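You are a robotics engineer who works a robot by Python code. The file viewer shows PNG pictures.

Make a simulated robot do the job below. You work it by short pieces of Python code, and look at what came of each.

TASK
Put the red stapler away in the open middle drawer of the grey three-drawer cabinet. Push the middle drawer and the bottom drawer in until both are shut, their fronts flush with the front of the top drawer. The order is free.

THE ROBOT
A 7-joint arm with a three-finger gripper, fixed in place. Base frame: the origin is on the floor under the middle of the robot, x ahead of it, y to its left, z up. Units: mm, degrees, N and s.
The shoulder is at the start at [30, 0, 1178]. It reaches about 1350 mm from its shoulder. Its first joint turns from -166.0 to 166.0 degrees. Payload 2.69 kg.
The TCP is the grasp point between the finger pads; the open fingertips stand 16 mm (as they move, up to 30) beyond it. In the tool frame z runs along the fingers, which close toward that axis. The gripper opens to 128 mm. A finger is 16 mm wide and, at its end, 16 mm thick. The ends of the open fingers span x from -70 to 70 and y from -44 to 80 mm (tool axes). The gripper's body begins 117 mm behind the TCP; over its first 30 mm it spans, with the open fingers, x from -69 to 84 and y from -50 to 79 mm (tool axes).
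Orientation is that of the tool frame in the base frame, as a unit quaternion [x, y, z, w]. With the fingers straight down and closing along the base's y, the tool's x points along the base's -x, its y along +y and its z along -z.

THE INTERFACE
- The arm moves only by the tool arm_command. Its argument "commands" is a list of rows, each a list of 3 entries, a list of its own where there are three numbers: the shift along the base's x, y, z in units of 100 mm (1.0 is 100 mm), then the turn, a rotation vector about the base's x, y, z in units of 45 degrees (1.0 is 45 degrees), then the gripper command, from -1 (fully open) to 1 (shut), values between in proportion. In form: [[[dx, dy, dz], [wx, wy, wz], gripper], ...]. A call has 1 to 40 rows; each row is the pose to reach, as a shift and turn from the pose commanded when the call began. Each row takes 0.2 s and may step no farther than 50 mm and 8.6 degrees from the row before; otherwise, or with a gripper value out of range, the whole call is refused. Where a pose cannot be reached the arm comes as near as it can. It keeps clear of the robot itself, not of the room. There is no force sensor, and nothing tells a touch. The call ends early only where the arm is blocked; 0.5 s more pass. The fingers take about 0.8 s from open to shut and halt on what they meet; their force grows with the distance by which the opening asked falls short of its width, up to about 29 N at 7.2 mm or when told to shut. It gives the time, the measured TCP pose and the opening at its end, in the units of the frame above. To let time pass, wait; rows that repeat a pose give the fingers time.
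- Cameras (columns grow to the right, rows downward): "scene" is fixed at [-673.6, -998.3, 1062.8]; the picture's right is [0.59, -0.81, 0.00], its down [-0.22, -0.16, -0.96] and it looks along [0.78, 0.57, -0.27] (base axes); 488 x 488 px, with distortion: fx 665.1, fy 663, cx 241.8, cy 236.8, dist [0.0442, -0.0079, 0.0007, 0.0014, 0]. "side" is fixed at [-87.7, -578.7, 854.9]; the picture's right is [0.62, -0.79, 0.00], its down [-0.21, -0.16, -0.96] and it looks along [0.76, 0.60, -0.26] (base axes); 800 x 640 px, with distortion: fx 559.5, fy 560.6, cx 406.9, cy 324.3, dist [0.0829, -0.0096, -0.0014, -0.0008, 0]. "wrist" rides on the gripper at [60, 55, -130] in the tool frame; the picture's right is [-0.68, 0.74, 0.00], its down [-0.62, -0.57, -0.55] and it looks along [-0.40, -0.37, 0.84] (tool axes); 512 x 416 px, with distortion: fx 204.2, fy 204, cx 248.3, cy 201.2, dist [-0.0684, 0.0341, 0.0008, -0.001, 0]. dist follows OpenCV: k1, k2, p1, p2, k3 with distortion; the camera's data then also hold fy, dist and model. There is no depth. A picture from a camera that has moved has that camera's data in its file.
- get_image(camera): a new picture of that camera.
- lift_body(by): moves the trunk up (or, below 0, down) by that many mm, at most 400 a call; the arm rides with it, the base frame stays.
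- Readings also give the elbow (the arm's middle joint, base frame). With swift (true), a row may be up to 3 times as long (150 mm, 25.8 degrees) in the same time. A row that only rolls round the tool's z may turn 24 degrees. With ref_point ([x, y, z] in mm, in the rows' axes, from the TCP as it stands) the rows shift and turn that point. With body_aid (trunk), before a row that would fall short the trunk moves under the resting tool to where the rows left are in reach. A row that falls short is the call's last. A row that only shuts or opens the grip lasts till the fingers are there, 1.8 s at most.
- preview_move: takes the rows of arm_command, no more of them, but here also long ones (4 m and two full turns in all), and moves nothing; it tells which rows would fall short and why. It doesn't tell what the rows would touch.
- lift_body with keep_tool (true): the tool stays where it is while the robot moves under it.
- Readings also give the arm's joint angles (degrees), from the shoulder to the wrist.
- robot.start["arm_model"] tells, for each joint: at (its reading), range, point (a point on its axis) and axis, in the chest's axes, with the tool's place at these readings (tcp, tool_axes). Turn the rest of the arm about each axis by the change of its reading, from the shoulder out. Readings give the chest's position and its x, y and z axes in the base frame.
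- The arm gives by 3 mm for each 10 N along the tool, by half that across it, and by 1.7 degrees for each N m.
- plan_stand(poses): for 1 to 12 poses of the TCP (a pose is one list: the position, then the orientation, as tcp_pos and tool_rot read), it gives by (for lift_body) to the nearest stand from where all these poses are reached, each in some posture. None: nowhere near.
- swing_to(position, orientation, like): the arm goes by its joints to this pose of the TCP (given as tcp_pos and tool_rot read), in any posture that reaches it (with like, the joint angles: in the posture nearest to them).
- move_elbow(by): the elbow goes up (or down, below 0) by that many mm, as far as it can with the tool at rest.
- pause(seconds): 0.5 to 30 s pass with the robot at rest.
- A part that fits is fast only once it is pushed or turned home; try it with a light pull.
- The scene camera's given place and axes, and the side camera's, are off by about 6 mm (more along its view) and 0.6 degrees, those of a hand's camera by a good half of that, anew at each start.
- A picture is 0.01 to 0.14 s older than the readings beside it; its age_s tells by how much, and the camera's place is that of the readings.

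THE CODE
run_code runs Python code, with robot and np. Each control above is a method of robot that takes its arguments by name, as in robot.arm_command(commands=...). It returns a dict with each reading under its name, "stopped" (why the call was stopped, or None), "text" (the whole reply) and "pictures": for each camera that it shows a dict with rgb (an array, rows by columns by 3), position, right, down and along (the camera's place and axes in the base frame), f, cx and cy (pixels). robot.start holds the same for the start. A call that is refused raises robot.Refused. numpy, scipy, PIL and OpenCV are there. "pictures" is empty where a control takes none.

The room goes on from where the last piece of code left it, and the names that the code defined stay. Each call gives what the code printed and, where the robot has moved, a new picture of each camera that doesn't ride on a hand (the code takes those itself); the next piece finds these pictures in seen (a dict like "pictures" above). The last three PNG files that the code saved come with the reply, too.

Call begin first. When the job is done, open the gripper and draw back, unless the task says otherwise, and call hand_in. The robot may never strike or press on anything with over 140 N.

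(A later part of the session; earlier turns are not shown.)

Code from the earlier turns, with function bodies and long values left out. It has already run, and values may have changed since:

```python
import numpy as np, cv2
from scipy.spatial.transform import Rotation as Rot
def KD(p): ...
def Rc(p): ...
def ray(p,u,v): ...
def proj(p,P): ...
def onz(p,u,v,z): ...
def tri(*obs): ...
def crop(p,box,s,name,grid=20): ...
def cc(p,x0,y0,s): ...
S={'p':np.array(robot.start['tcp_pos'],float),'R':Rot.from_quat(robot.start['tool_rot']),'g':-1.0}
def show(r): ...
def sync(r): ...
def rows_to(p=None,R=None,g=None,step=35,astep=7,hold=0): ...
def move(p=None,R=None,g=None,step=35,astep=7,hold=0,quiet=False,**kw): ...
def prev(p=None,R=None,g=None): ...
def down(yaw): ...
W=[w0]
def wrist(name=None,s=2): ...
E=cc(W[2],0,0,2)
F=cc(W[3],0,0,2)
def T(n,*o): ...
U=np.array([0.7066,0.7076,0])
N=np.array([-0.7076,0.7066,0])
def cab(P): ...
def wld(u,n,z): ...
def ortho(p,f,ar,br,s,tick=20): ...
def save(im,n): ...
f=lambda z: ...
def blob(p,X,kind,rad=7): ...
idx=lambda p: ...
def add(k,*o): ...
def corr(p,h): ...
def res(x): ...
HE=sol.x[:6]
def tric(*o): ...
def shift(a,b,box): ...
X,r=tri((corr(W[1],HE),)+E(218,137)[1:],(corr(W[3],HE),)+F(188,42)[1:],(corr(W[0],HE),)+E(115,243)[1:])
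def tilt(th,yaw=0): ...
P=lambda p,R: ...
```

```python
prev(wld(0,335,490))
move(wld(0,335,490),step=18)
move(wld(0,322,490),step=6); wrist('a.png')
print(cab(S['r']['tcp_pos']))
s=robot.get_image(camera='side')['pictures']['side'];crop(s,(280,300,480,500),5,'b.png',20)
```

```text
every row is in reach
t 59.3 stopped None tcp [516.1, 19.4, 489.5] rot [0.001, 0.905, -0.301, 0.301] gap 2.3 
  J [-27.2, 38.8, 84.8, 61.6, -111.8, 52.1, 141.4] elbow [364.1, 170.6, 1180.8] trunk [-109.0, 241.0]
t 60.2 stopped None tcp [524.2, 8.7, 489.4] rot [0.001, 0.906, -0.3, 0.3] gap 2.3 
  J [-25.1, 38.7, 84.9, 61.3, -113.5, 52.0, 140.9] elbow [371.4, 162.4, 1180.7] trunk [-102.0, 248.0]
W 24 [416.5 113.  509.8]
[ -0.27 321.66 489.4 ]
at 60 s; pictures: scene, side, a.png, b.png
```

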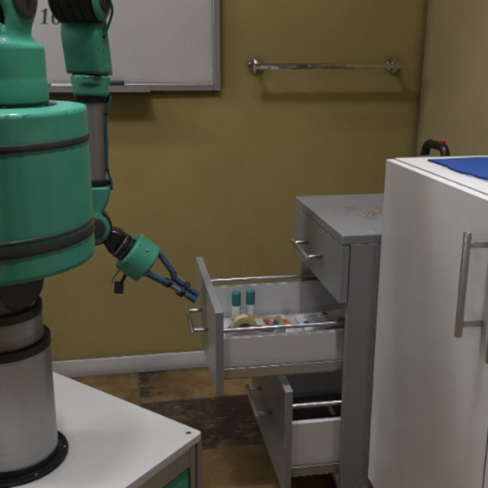

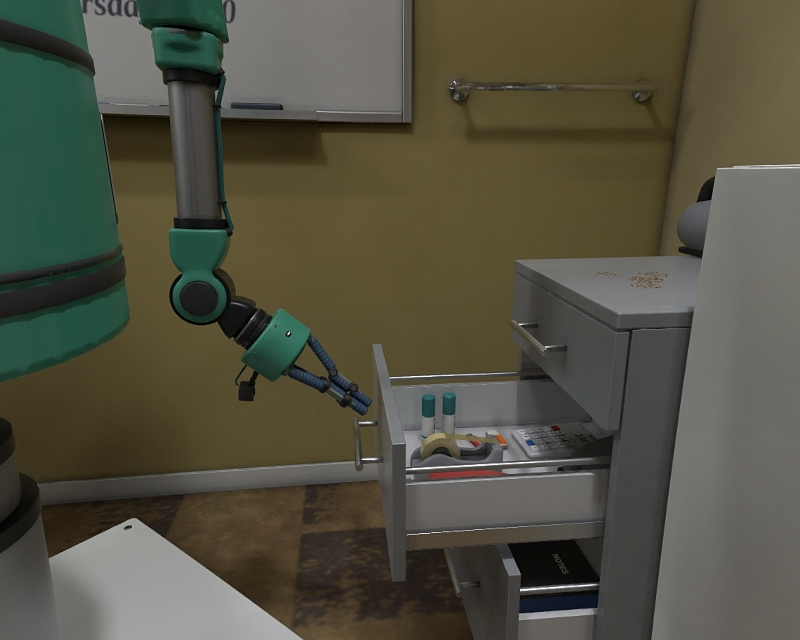

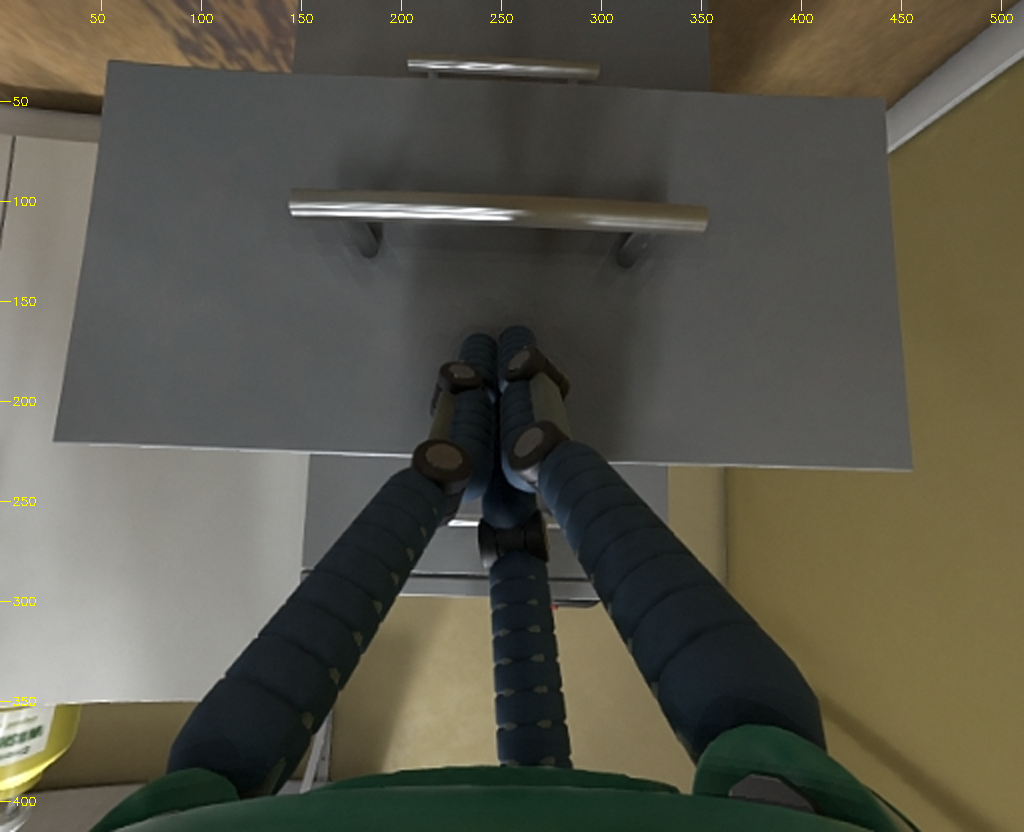

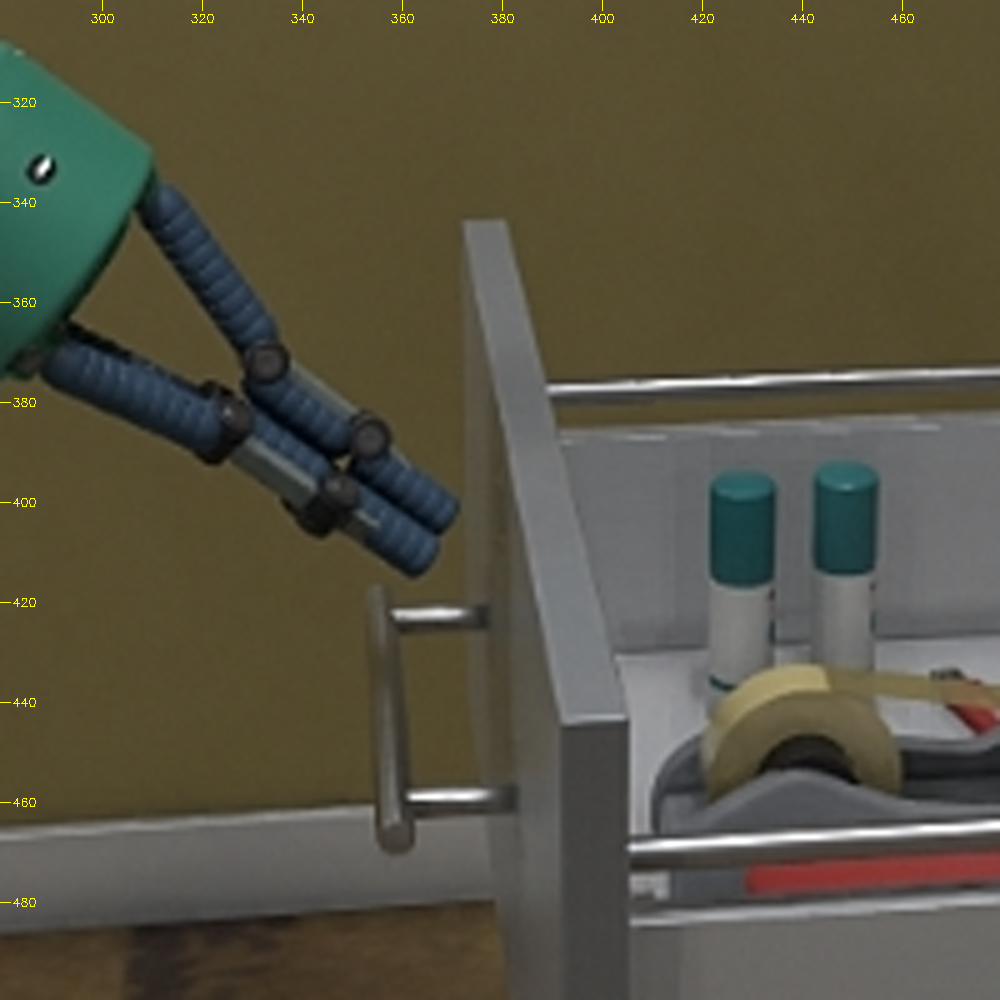

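```python
def err(): 
    r=S['r'];print('  cmd',cab(S['p']),'meas',cab(r['tcp_pos']),'rot err',(Rot.from_quat(r['tool_rot'])*S['R'].inv()).as_rotvec(degrees=True))
move(wld(0,295,490),step=2.5);err()
move(wld(0,265,490),step=4);err(); wrist('a.png')
s=robot.get_image(camera='side')['pictures']['side'];crop(s,(320,300,640,600),3.3,'b.png',20)
```

```text
t 62.8 stopped None tcp [542.1, -9.0, 491.2] rot [0.0, 0.906, -0.3, 0.299] gap 2.3 
  J [-21.6, 38.8, 84.6, 60.4, -116.3, 51.8, 139.6] elbow [380.9, 139.7, 1182.4] trunk [-102.0, 248.0]
  cmd [  0.   294.99 490.  ] meas [ -0.14 296.49 491.2 ] rot err [-0.15 -0.01 -0.05]
t 64.7 stopped None tcp [563.8, -31.2, 490.8] rot [-0.001, 0.906, -0.299, 0.299] gap 2.3 
  J [-17.6, 38.9, 84.3, 59.5, -119.5, 51.3, 138.0] elbow [389.8, 115.9, 1182.2] trunk [-102.0, 248.0]
  cmd [  0. 265. 490.] meas [ -0.52 265.45 490.8 ] rot err [-0.08  0.03  0.09]
W 25 [453.5  73.9 512.5]
at 65 s; pictures: scene, side, a.png, b.png
```

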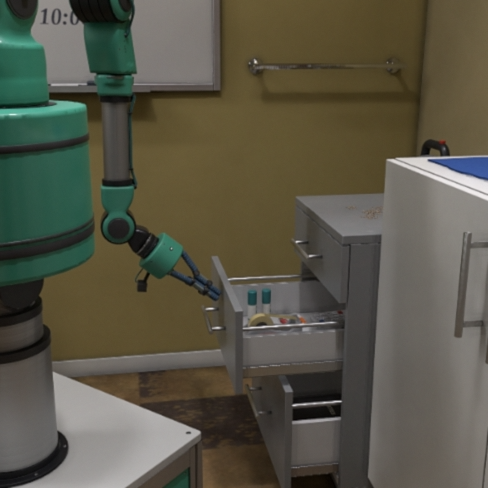

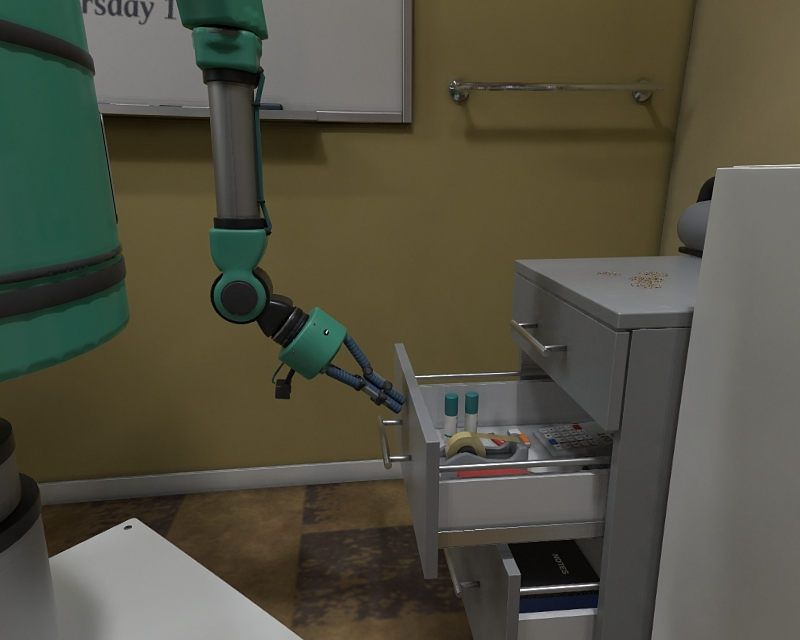

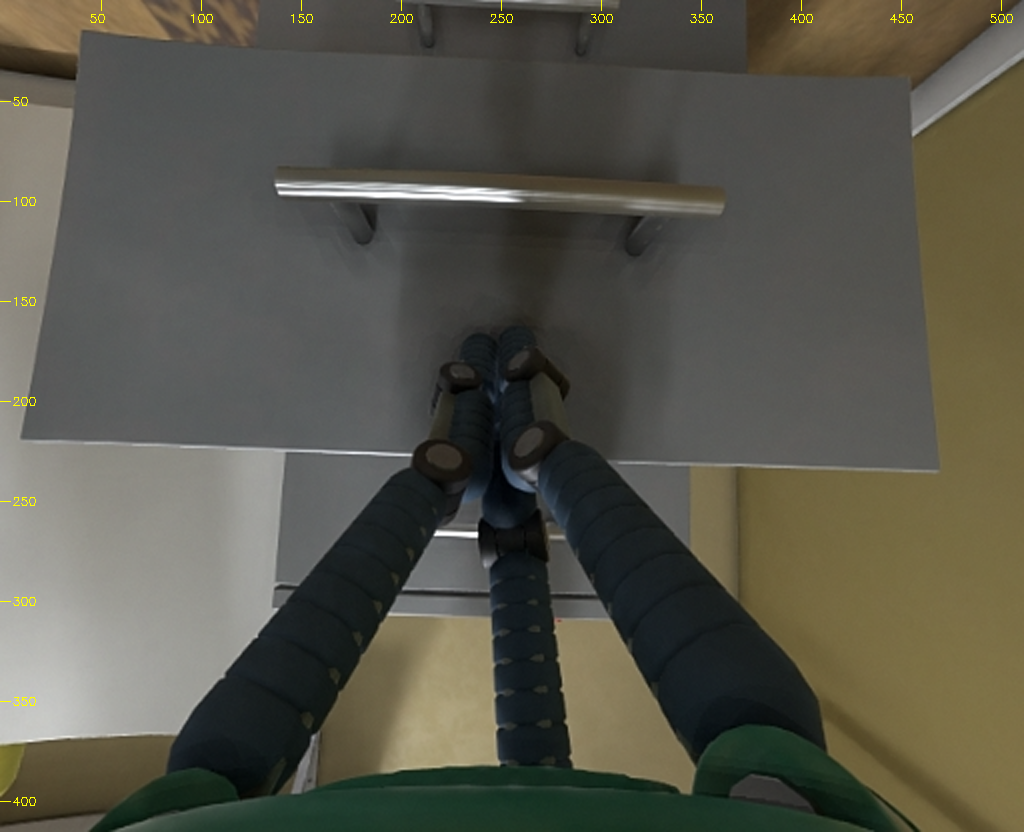

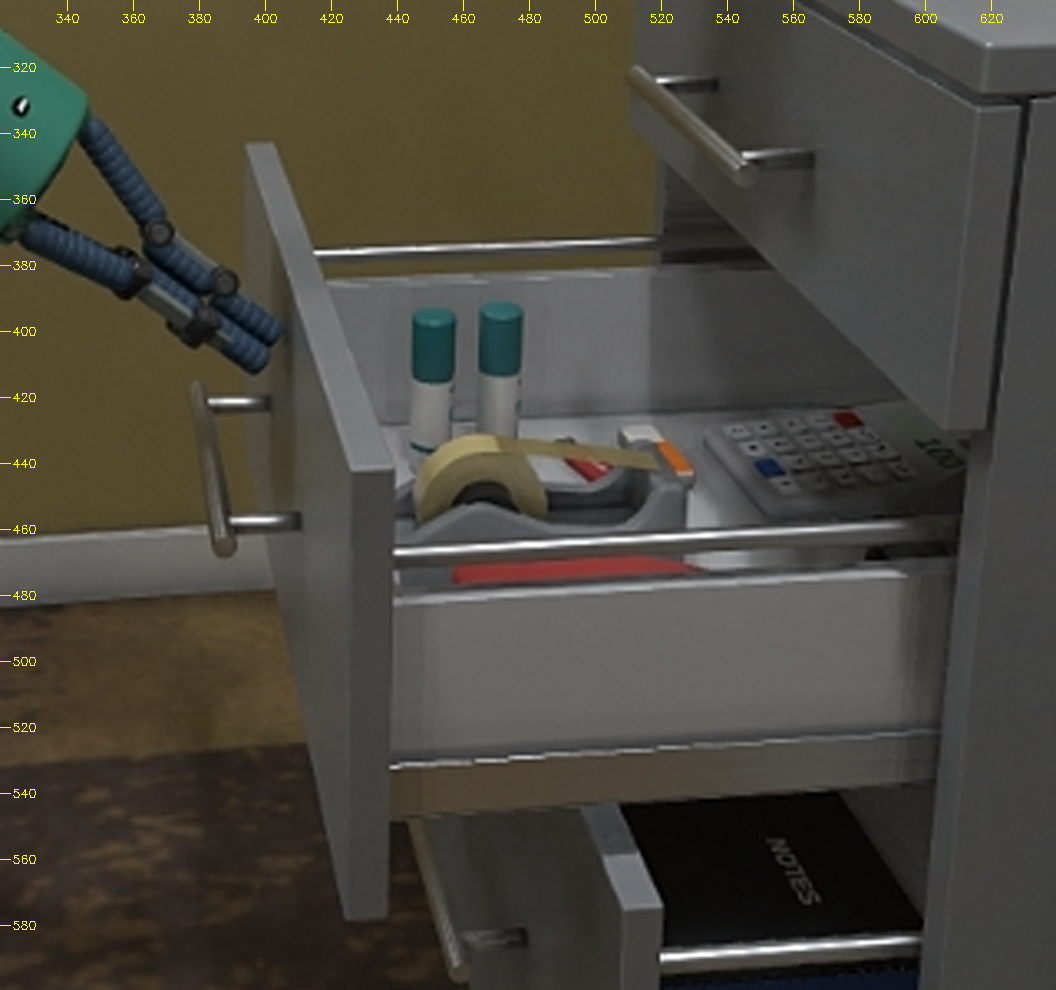

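```python
def front_n(p,a,b,width=416.):
    q=corr(p,HE);o,d1=ray(q,*a);_,d2=ray(q,*b)
    c=cab(o);f=lambda d:np.array([d@U,d@N,d[2]])/-(d@N)
    t=width/abs(f(d1)[0]-f(d2)[0]);return c+f(d1)*t,c+f(d2)*t
print(front_n(W[24],E(53,441)[1:],E(912,469)[1:]));print(front_n(W[25],E(21,438)[1:],E(938,470)[1:]))
move(wld(0,180,490),step=6);err()
move(wld(0,100,490),step=6);err(); wrist('a.png')
s=robot.get_image(camera='side')['pictures']['side'];crop(s,(380,260,680,640),2.8,'b.png',20)
```

```text
(array([-209.44,  277.28,  515.73]), array([206.56, 277.28, 515.75]))
(array([-210.13,  235.15,  516.54]), array([205.87, 235.15, 517.87]))
t 68.0 stopped None tcp [624.8, -91.0, 489.3] rot [-0.001, 0.906, -0.298, 0.3] gap 2.3 
  J [-7.8, 40.7, 81.9, 55.8, -126.3, 49.1, 133.4] elbow [413.7, 52.6, 1178.4] trunk [-102.0, 248.0]
  cmd [  0. 180. 490.] meas [  0.27 180.03 489.3 ] rot err [ 0.02 -0.08  0.16]
t 71.2 stopped None tcp [680.3, -148.2, 490.4] rot [0.0, 0.906, -0.299, 0.299] gap 2.3 
  J [-0.5, 43.4, 78.5, 51.9, -130.4, 45.9, 128.9] elbow [427.7, 2.3, 1171.5] trunk [-102.0, 248.0]
  cmd [  0. 100. 490.] meas [ -0.99 100.34 490.4 ] rot err [-0.05 -0.01 -0.01]
W 26 [570.4 -44.  511.1]
at 71 s; pictures: scene, side, a.png, b.png
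```

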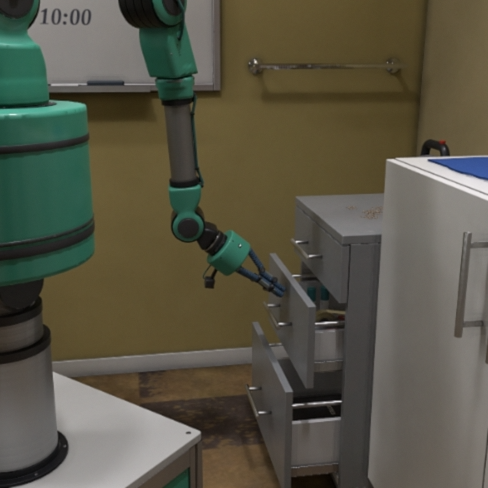

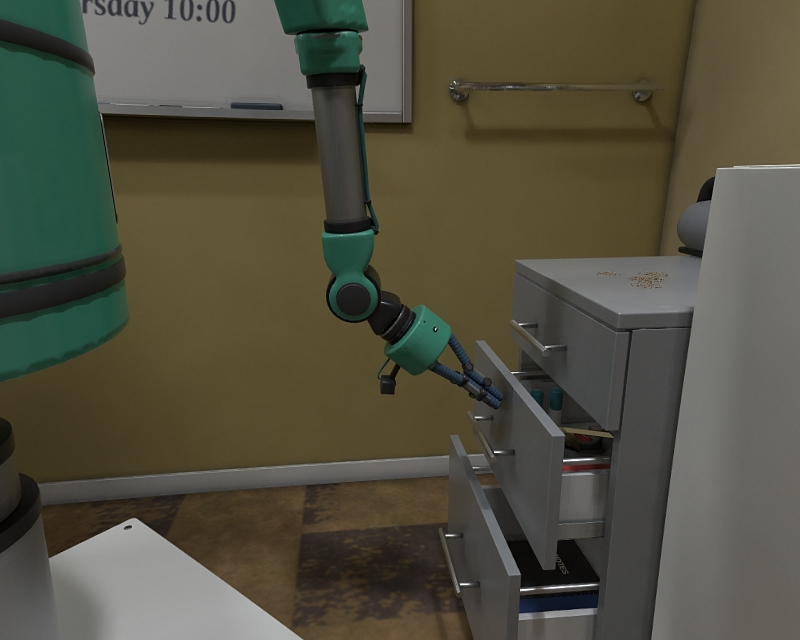

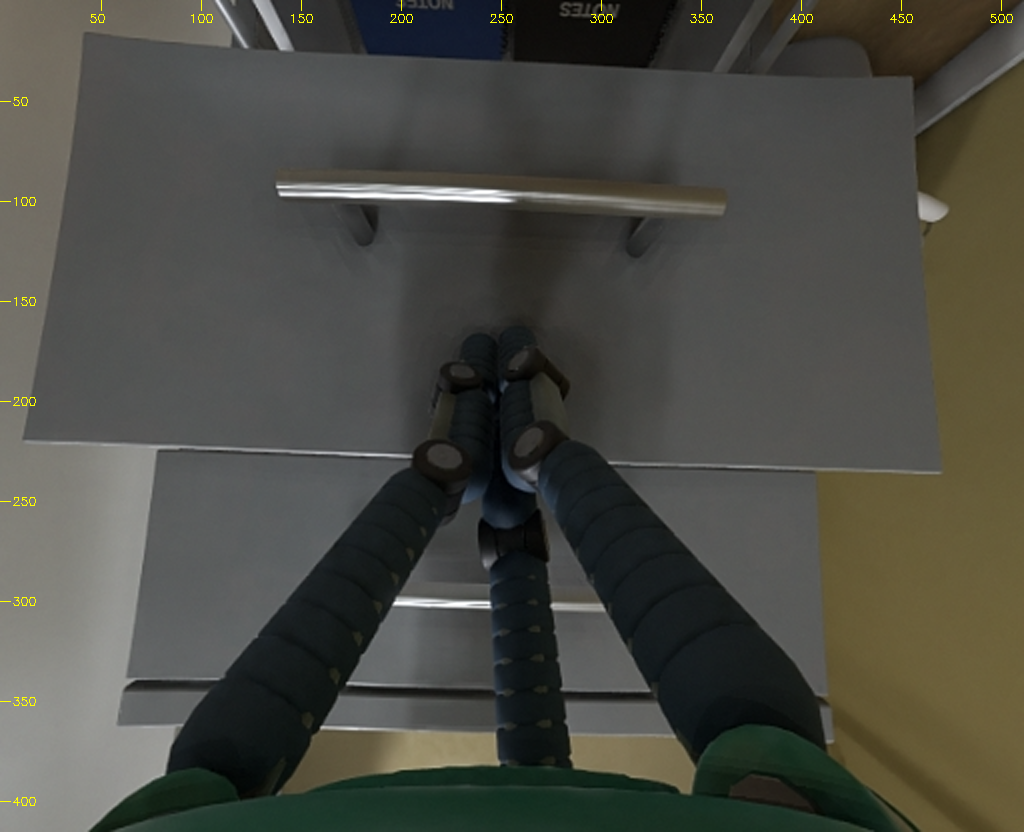

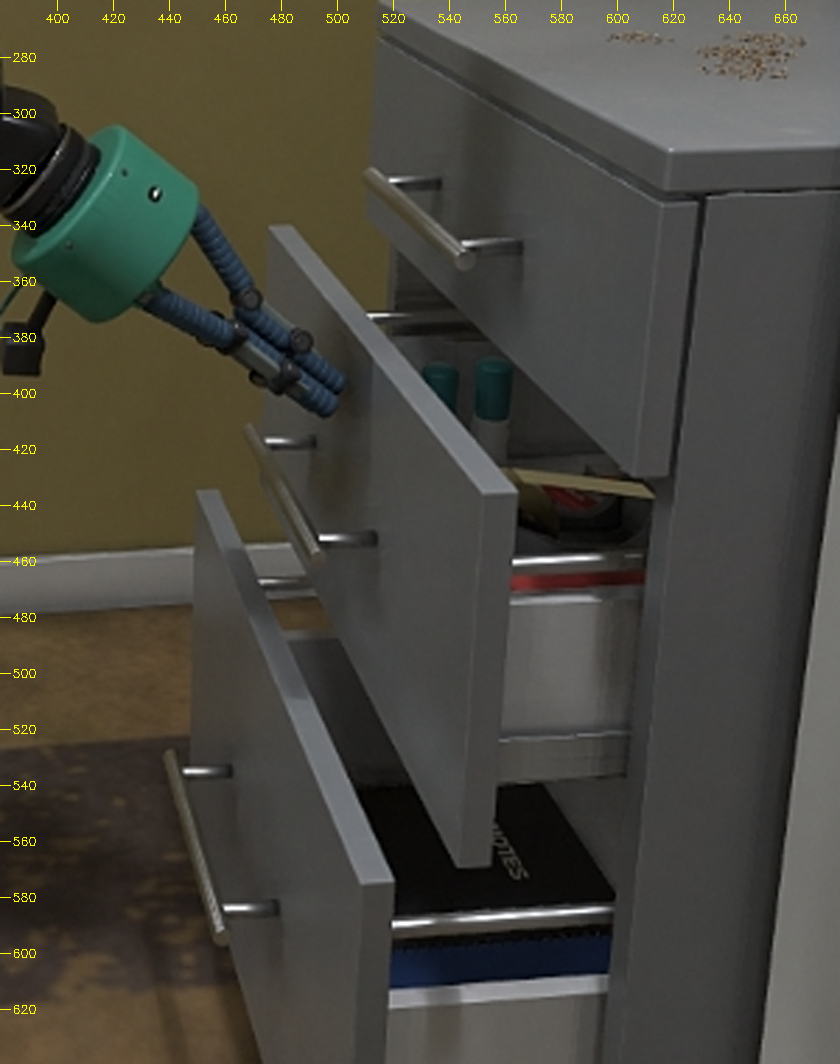

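```python
print(front_n(W[26],E(23,439)[1:],E(942,472)[1:]));print(front_n(W[26],E(127,677)[1:],E(827,695)[1:]))
move(wld(0,70,490),step=3);err()
move(wld(0,40,490),step=2.5);err(); wrist('a.png')
s=robot.get_image(camera='side')['pictures']['side'];crop(s,(420,280,680,640),3,'b.png',20)
```

```text
(array([-211.19,   69.48,  516.27]), array([204.81,  69.48, 517.22]))
(array([-211.56,   -2.38,  653.48]), array([204.44,  -2.38, 654.76]))
t 73.6 stopped None tcp [702.4, -168.1, 490.6] rot [-0.001, 0.907, -0.299, 0.298] gap 2.3 
  J [1.8, 44.7, 76.9, 50.3, -131.5, 44.2, 127.0] elbow [436.4, -13.9, 1169.3] trunk [-102.0, 248.0]
  cmd [ -0.  70. 490.] meas [  0.54  70.64 490.6 ] rot err [-0.05  0.17  0.06]
t 76.2 stopped None tcp [723.9, -189.6, 489.3] rot [-0.001, 0.906, -0.3, 0.299] gap 2.3 
  J [4.1, 46.2, 75.3, 48.5, -132.5, 42.9, 125.4] elbow [439.0, -31.1, 1160.4] trunk [-102.0, 248.0]
  cmd [  0.  40. 490.] meas [  0.52  40.23 489.3 ] rot err [-0.19  0.03  0.06]
W 27 [614.6 -86.  510.5]
at 76 s; pictures: scene, side, a.png, b.png
```

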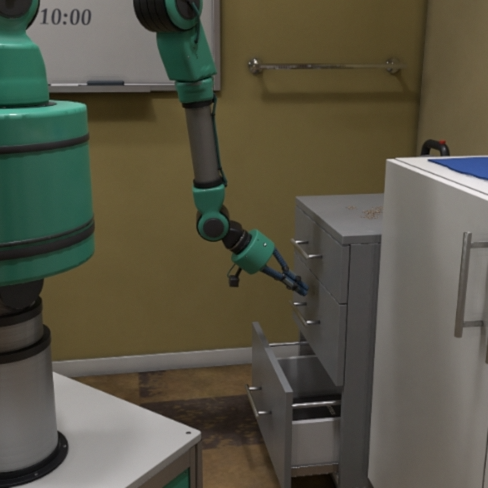

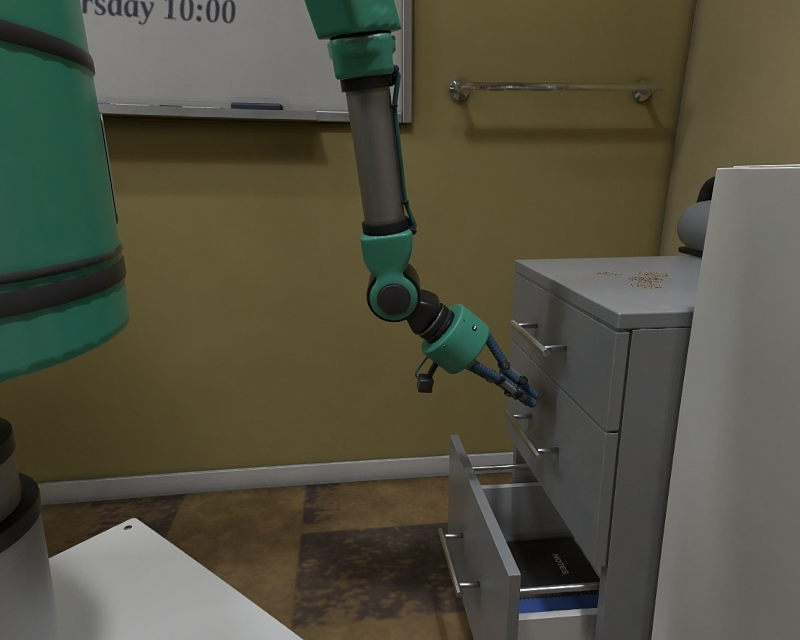

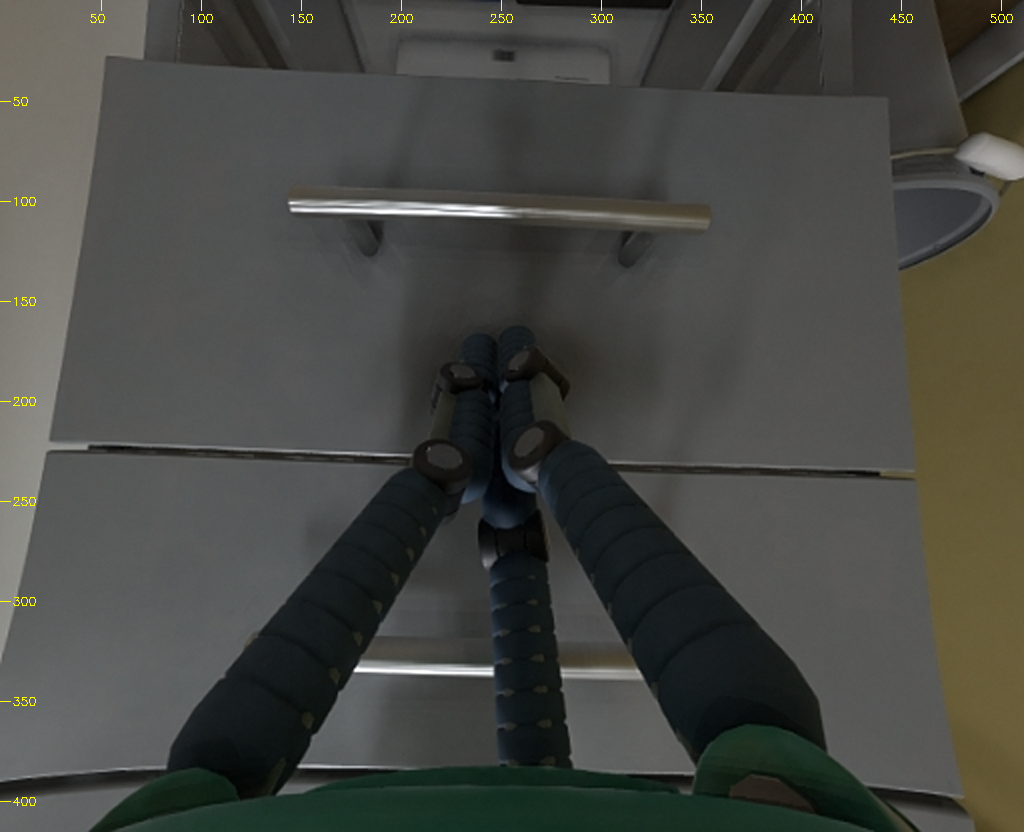

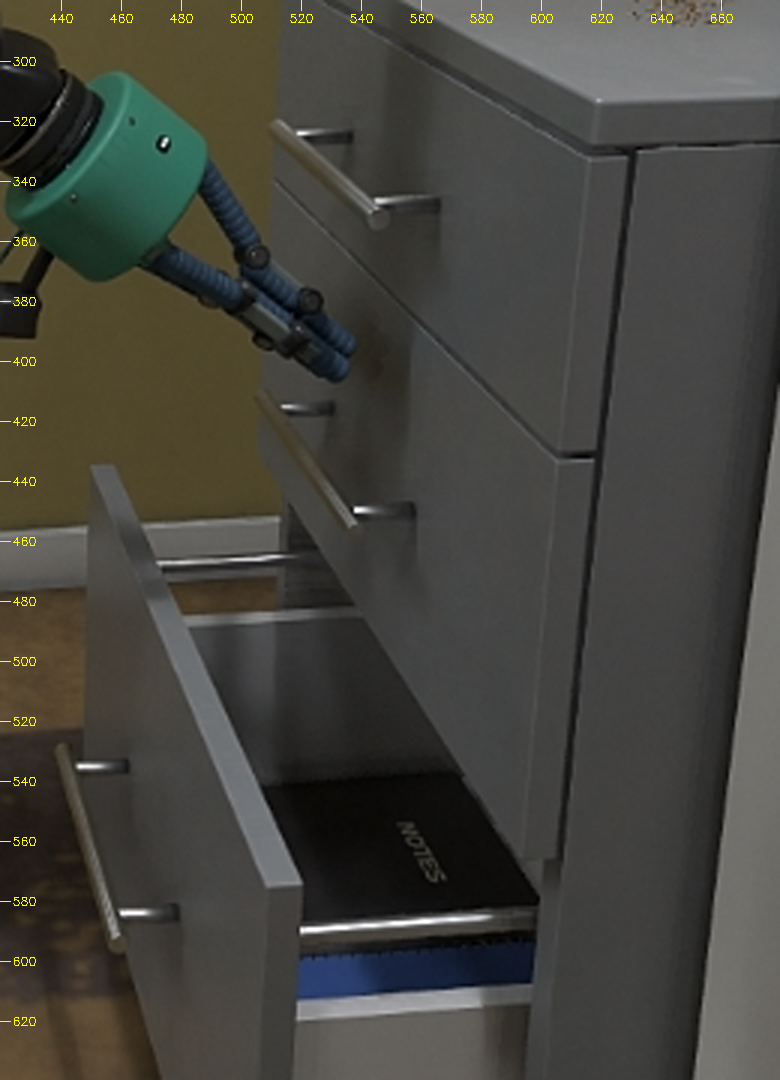

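```python
print(front_n(W[27],E(50,441)[1:],E(915,470)[1:]));print(front_n(W[27],E(47,451)[1:],E(916,478)[1:]))
print('bottom handle',front_n(W[24],E(408,65)[1:],E(599,72)[1:],168.5))
move(wld(0,70,490),step=10)
move(wld(0,210,470),step=25)
move(wld(0,210,360),step=20);err();wrist('a.png')
```

```text
(array([-209.06,   -2.22,  516.62]), array([206.94,  -2.22, 516.52]))
(array([-209.26,   -1.91,  521.28]), array([206.74,  -1.91, 520.38]))
bottom handle (array([-85.76, 157.24, 180.76]), array([ 82.74, 157.24, 178.22]))
t 77.4 stopped None tcp [702.7, -168.5, 489.6] rot [-0.001, 0.906, -0.299, 0.299] gap 2.3 
  J [1.8, 44.7, 77.2, 50.0, -131.5, 44.4, 127.1] elbow [431.4, -15.5, 1169.6] trunk [-102.0, 248.0]
t 78.9 stopped None tcp [604.2, -71.6, 470.0] rot [0.0, 0.906, -0.298, 0.301] gap 2.3 
  J [-10.9, 43.6, 82.4, 54.2, -124.4, 50.3, 135.3] elbow [411.9, 72.4, 1160.3] trunk [-102.0, 248.0]
t 80.6 stopped None tcp [603.2, -69.5, 361.0] rot [0.0, 0.906, -0.298, 0.3] gap 2.3 
  J [-11.0, 61.8, 77.6, 41.0, -124.4, 50.3, 135.5] elbow [410.4, 74.6, 1050.2] trunk [-102.0, 248.0]
  cmd [ -0. 210. 360.] meas [  0.22 210.5  361.  ] rot err [ 0.05 -0.11  0.05]
W 28 [493.8  34.8 382.2]
at 81 s; pictures: scene, side, a.png
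```

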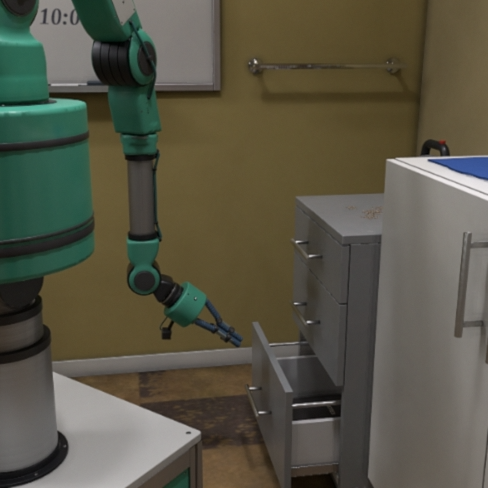

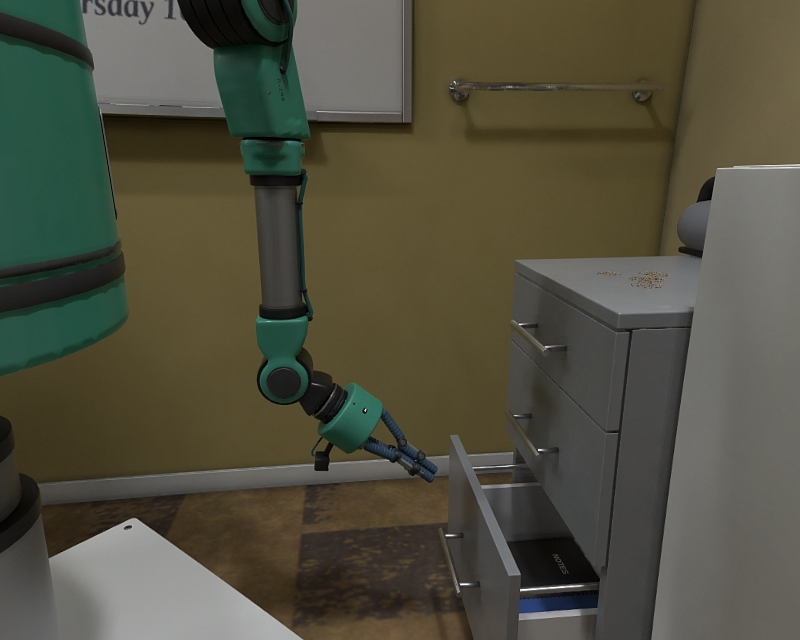

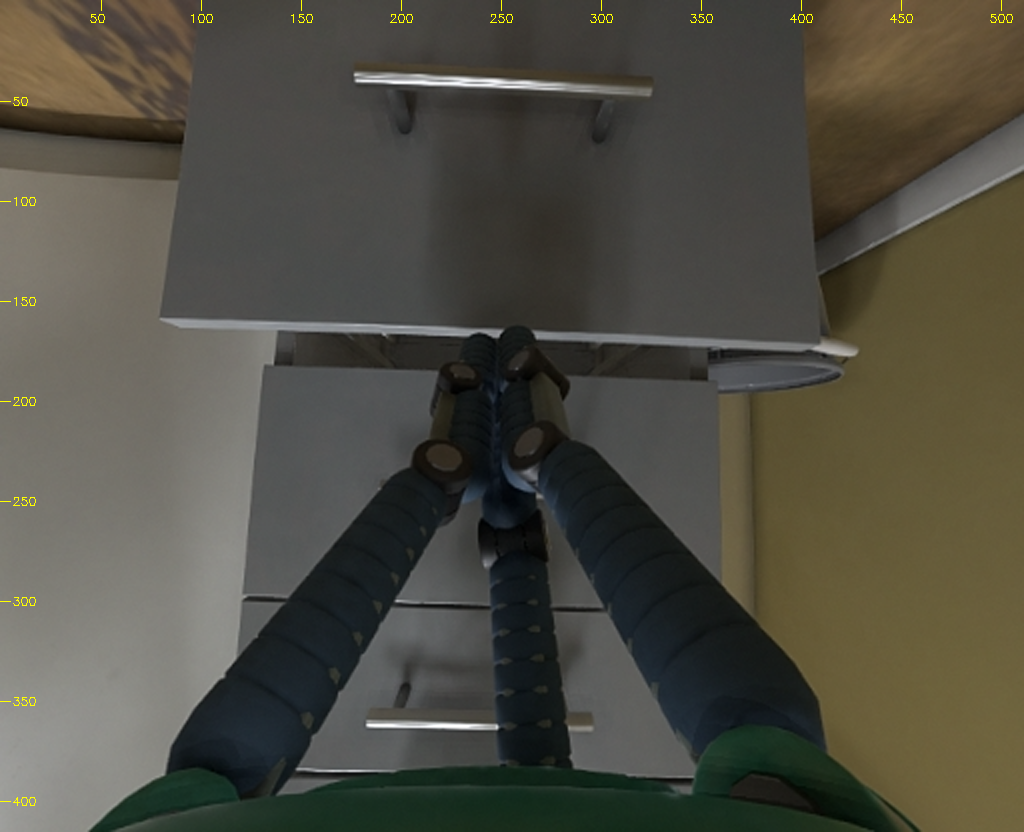

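```python
a,b=front_n(W[28],E(160,318)[1:],E(821,345)[1:]);print(a,b)
print('handle',front_n(W[28],E(354,74)[1:],E(653,87)[1:],168.5))
nb=a[1];zb=(a[2]+b[2])/2-28
print(nb,zb)
prev(wld(0,nb+55,zb));prev(wld(0,26,zb))
assert 100<nb<135 and 235<zb<262
move(wld(0,nb+70,zb+10),step=16)
move(wld(0,nb+44,zb),step=6);err();wrist('a.png')
```

```text
[-210.35  118.23  311.91] [205.65 118.23 311.36]
handle (array([-87.02, 160.02, 179.47]), array([ 81.48, 160.02, 177.6 ]))
118.22679652854387 283.6396318782628
every row is in reach
every row is in reach
Traceback (most recent call last):
  File "code29", line 7, in <module>
    assert 100<nb<135 and 235<zb<262
           ^^^^^^^^^^^^^^^^^^^^^^^^^
AssertionError
at 81 s; pictures: scene, side
```

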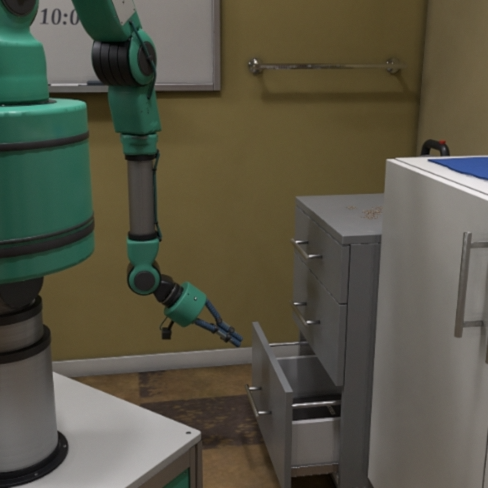

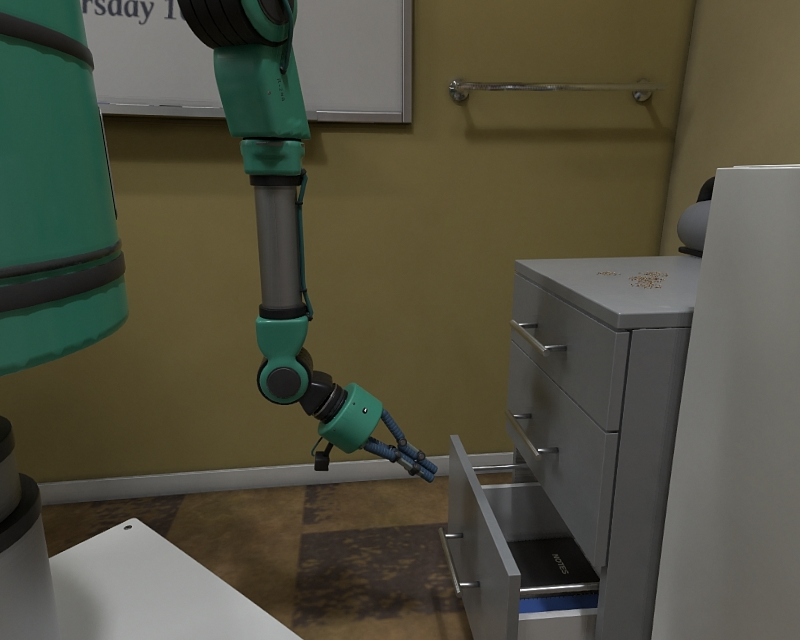

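```python
zb=272
move(wld(0,nb+70,zb+8),step=16)
move(wld(0,nb+42,zb),step=6);err()
move(wld(0,nb+18,zb),step=2.5);err()
move(wld(0,100,zb),step=4);err();wrist('a.png')
```

```text
t 82.4 stopped None tcp [618.6, -84.6, 280.5] rot [0.0, 0.906, -0.299, 0.299] gap 2.3 
  J [-8.7, 76.4, 70.5, 31.5, -125.2, 49.0, 133.2] elbow [408.5, 57.2, 968.6] trunk [-102.0, 248.0]
t 83.9 stopped None tcp [638.0, -104.4, 271.1] rot [0.0, 0.906, -0.299, 0.299] gap 2.3 
  J [-5.9, 78.2, 67.7, 31.0, -127.0, 48.1, 131.8] elbow [416.6, 40.9, 957.4] trunk [-102.0, 248.0]
  cmd [ -0.   160.22 272.  ] meas [  0.11 161.22 271.1 ] rot err [-0.05 -0.01 -0.01]
t 86.2 stopped None tcp [654.2, -120.5, 272.3] rot [-0.002, 0.907, -0.298, 0.298] gap 2.3 
  J [-3.7, 78.7, 66.7, 30.3, -128.5, 47.1, 130.5] elbow [417.2, 27.2, 952.7] trunk [-102.0, 248.0]
  cmd [  0.   136.22 272.  ] meas [  0.17 138.38 272.3 ] rot err [0.02 0.2  0.19]
t 88.5 stopped None tcp [679.1, -146.4, 270.4] rot [0.0, 0.907, -0.299, 0.298] gap 2.3 
  J [-0.5, 79.9, 64.6, 29.0, -130.0, 45.5, 128.3] elbow [423.8, 4.4, 952.0] trunk [-102.0, 248.0]
  cmd [  0. 100. 272.] meas [ -0.56 102.46 270.4 ] rot err [-0.02  0.13 -0.05]
W 29 [568.9 -43.8 292.7]
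at 89 s; pictures: scene, side, a.png
```

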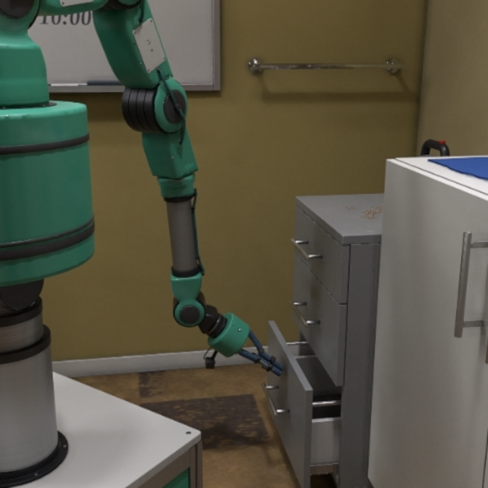

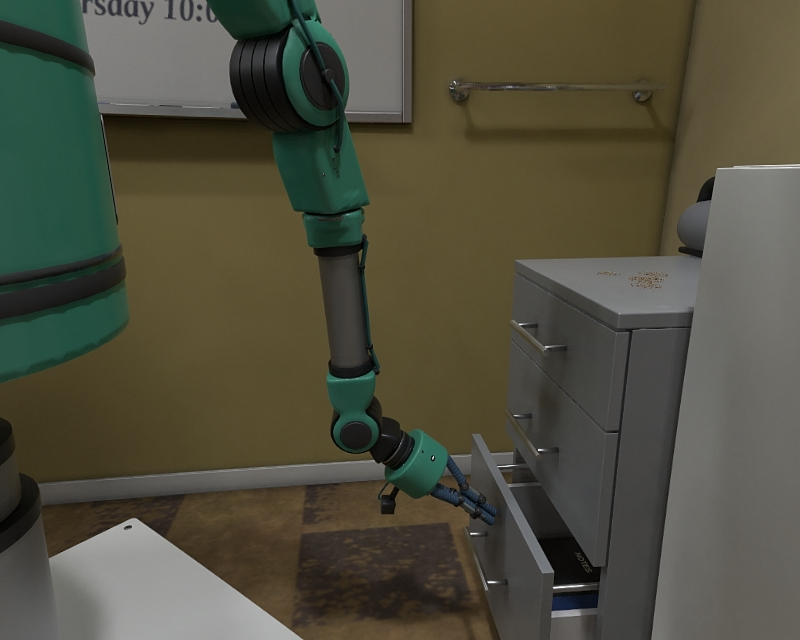

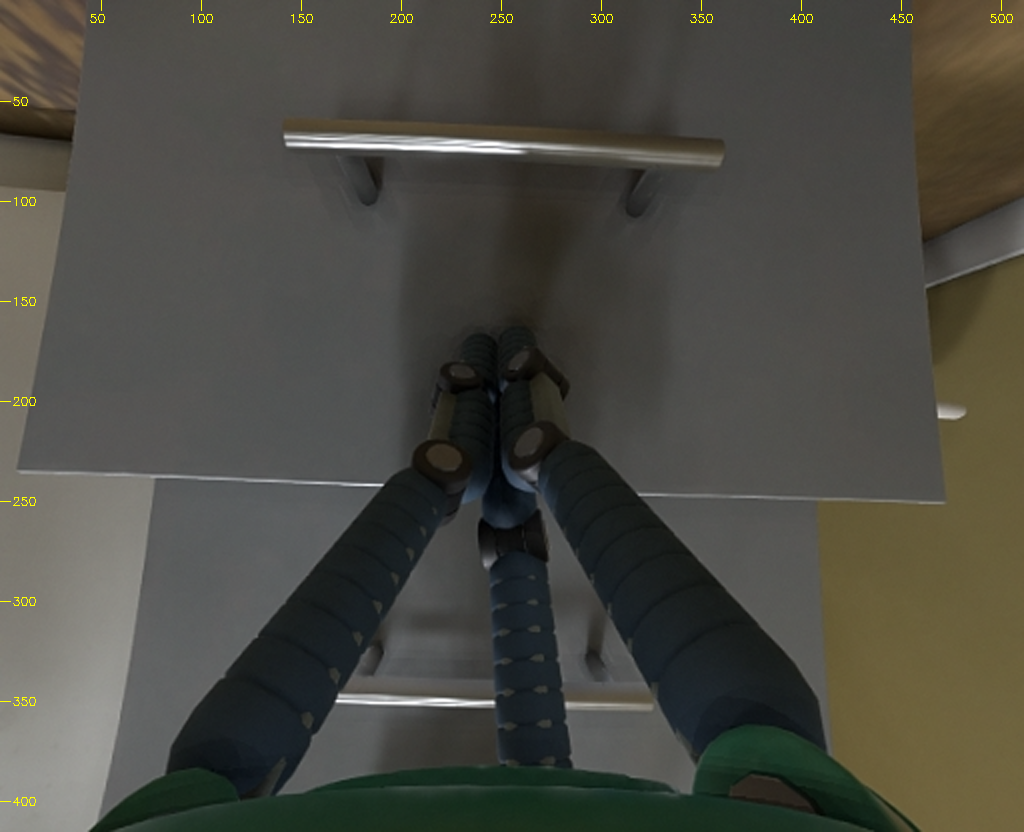

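```python
move(wld(0,70,zb),step=3);err()
move(wld(0,40,zb),step=2.5);err()
S['r']=robot.pause(seconds=1.5); wrist('a.png')
s=robot.get_image(camera='side')['pictures']['side'];crop(s,(420,280,680,640),3,'b.png',20)
```

```text
t 90.8 stopped None tcp [700.9, -168.0, 272.3] rot [0.0, 0.906, -0.299, 0.298] gap 2.3 
  J [1.8, 81.1, 62.6, 27.8, -131.0, 44.0, 126.5] elbow [429.0, -12.3, 946.0] trunk [-102.0, 248.0]
  cmd [ -0.  70. 272.] meas [ -0.44  71.77 272.3 ] rot err [-0.05  0.1  -0.05]
t 93.7 stopped None tcp [723.5, -191.2, 271.7] rot [0.0, 0.906, -0.299, 0.299] gap 2.3 
  J [4.0, 82.5, 60.3, 26.4, -131.8, 42.4, 124.6] elbow [437.0, -30.9, 940.4] trunk [-102.0, 248.0]
  cmd [  0.  40. 272.] meas [ -0.89  39.39 271.7 ] rot err [-0.05 -0.01 -0.01]
W 30 [614.5 -86.4 293.2]
at 95 s; pictures: scene, side, a.png, b.png
```

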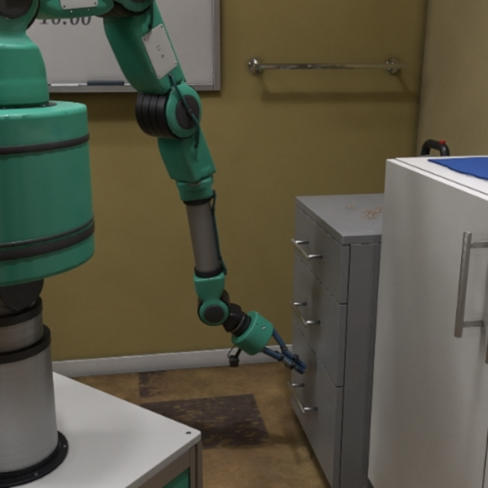

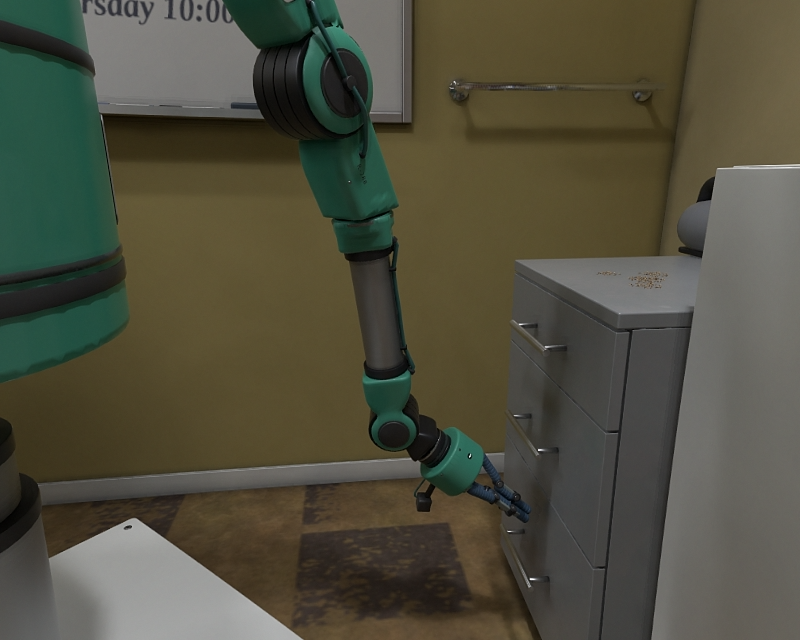

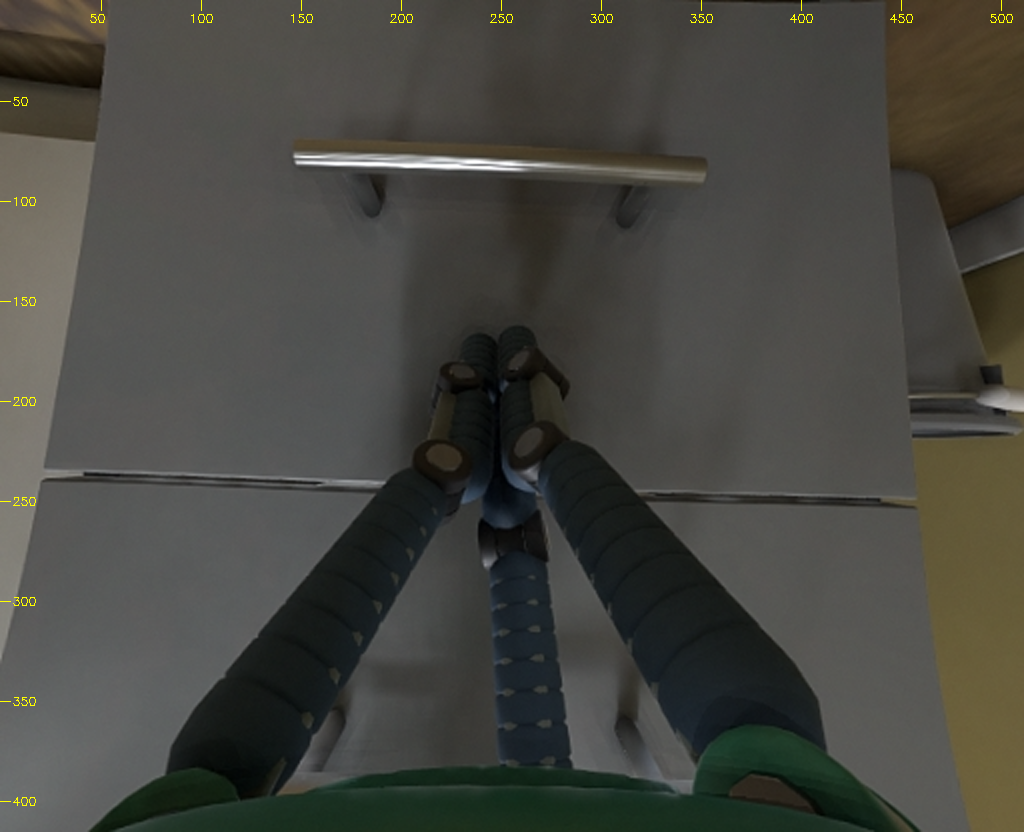

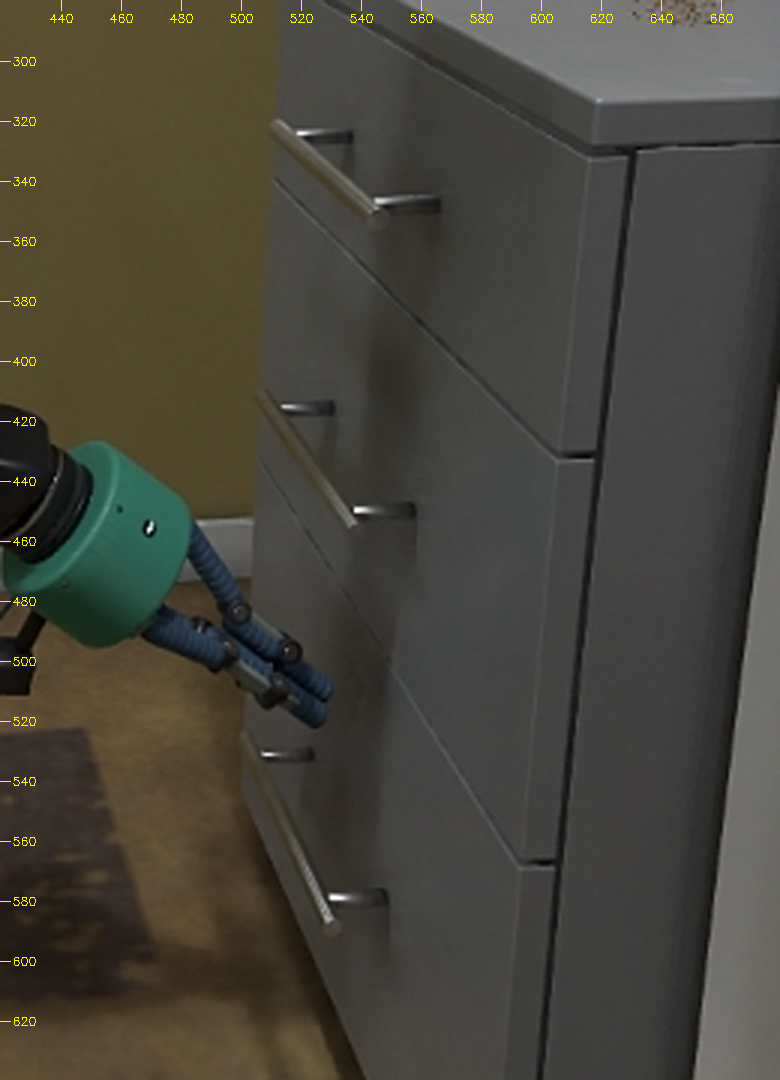

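```python
print('bottom',front_n(W[30],E(44,468)[1:],E(917,498)[1:]));print('middle',front_n(W[30],E(42,480)[1:],E(918,508)[1:]))
move(wld(0,90,zb+10),step=12)
move(wld(0,220,400),step=25)
move(wld(0,250,560),step=25)
move(g=-1,hold=3)
S['r']=robot.pause(seconds=4);show(S['r']); wrist('a.png')
s=robot.get_image(camera='side')['pictures']['side'];crop(s,(480,240,700,640),2.8,'b.png',20)
```

```text
bottom (array([-210.31,   -2.35,  311.18]), array([205.69,  -2.35, 312.71]))
middle (array([-210.26,   -2.37,  316.67]), array([205.74,  -2.37, 317.47]))
t 96.6 stopped None tcp [687.9, -153.8, 282.4] rot [0.0, 0.906, -0.298, 0.3] gap 2.3 
  J [0.3, 78.4, 65.2, 29.3, -130.5, 45.2, 127.9] elbow [428.3, -0.9, 965.4] trunk [-102.0, 248.0]
t 98.7 stopped None tcp [594.0, -63.4, 399.4] rot [0.0, 0.906, -0.3, 0.299] gap 2.3 
  J [-11.9, 54.2, 80.7, 46.1, -123.8, 50.6, 136.1] elbow [409.3, 79.7, 1088.7] trunk [-102.0, 248.0]
t 100.6 stopped None tcp [575.2, -41.0, 559.6] rot [0.0, 0.906, -0.299, 0.299] gap 2.3 
  J [-15.8, 29.5, 85.1, 65.9, -119.5, 50.2, 135.6] elbow [381.1, 101.4, 1249.7] trunk [-102.0, 248.0]
t 102.5 stopped None tcp [575.4, -40.8, 559.2] rot [0.0, 0.906, -0.299, 0.299] gap 127.9 
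  J [-15.9, 29.6, 85.1, 65.7, -119.4, 50.3, 135.5] elbow [384.6, 99.0, 1246.0] trunk [-111.0, 239.0]
t 106.5 stopped None tcp [575.4, -40.8, 559.2] rot [0.0, 0.906, -0.299, 0.299] gap 127.9 
  J [-15.9, 29.6, 85.1, 65.7, -119.4, 50.3, 135.5] elbow [384.6, 99.0, 1246.0] trunk [-111.0, 239.0]
W 31 [465.6  64.6 579.8]
at 107 s; pictures: scene, side, a.png, b.png
```

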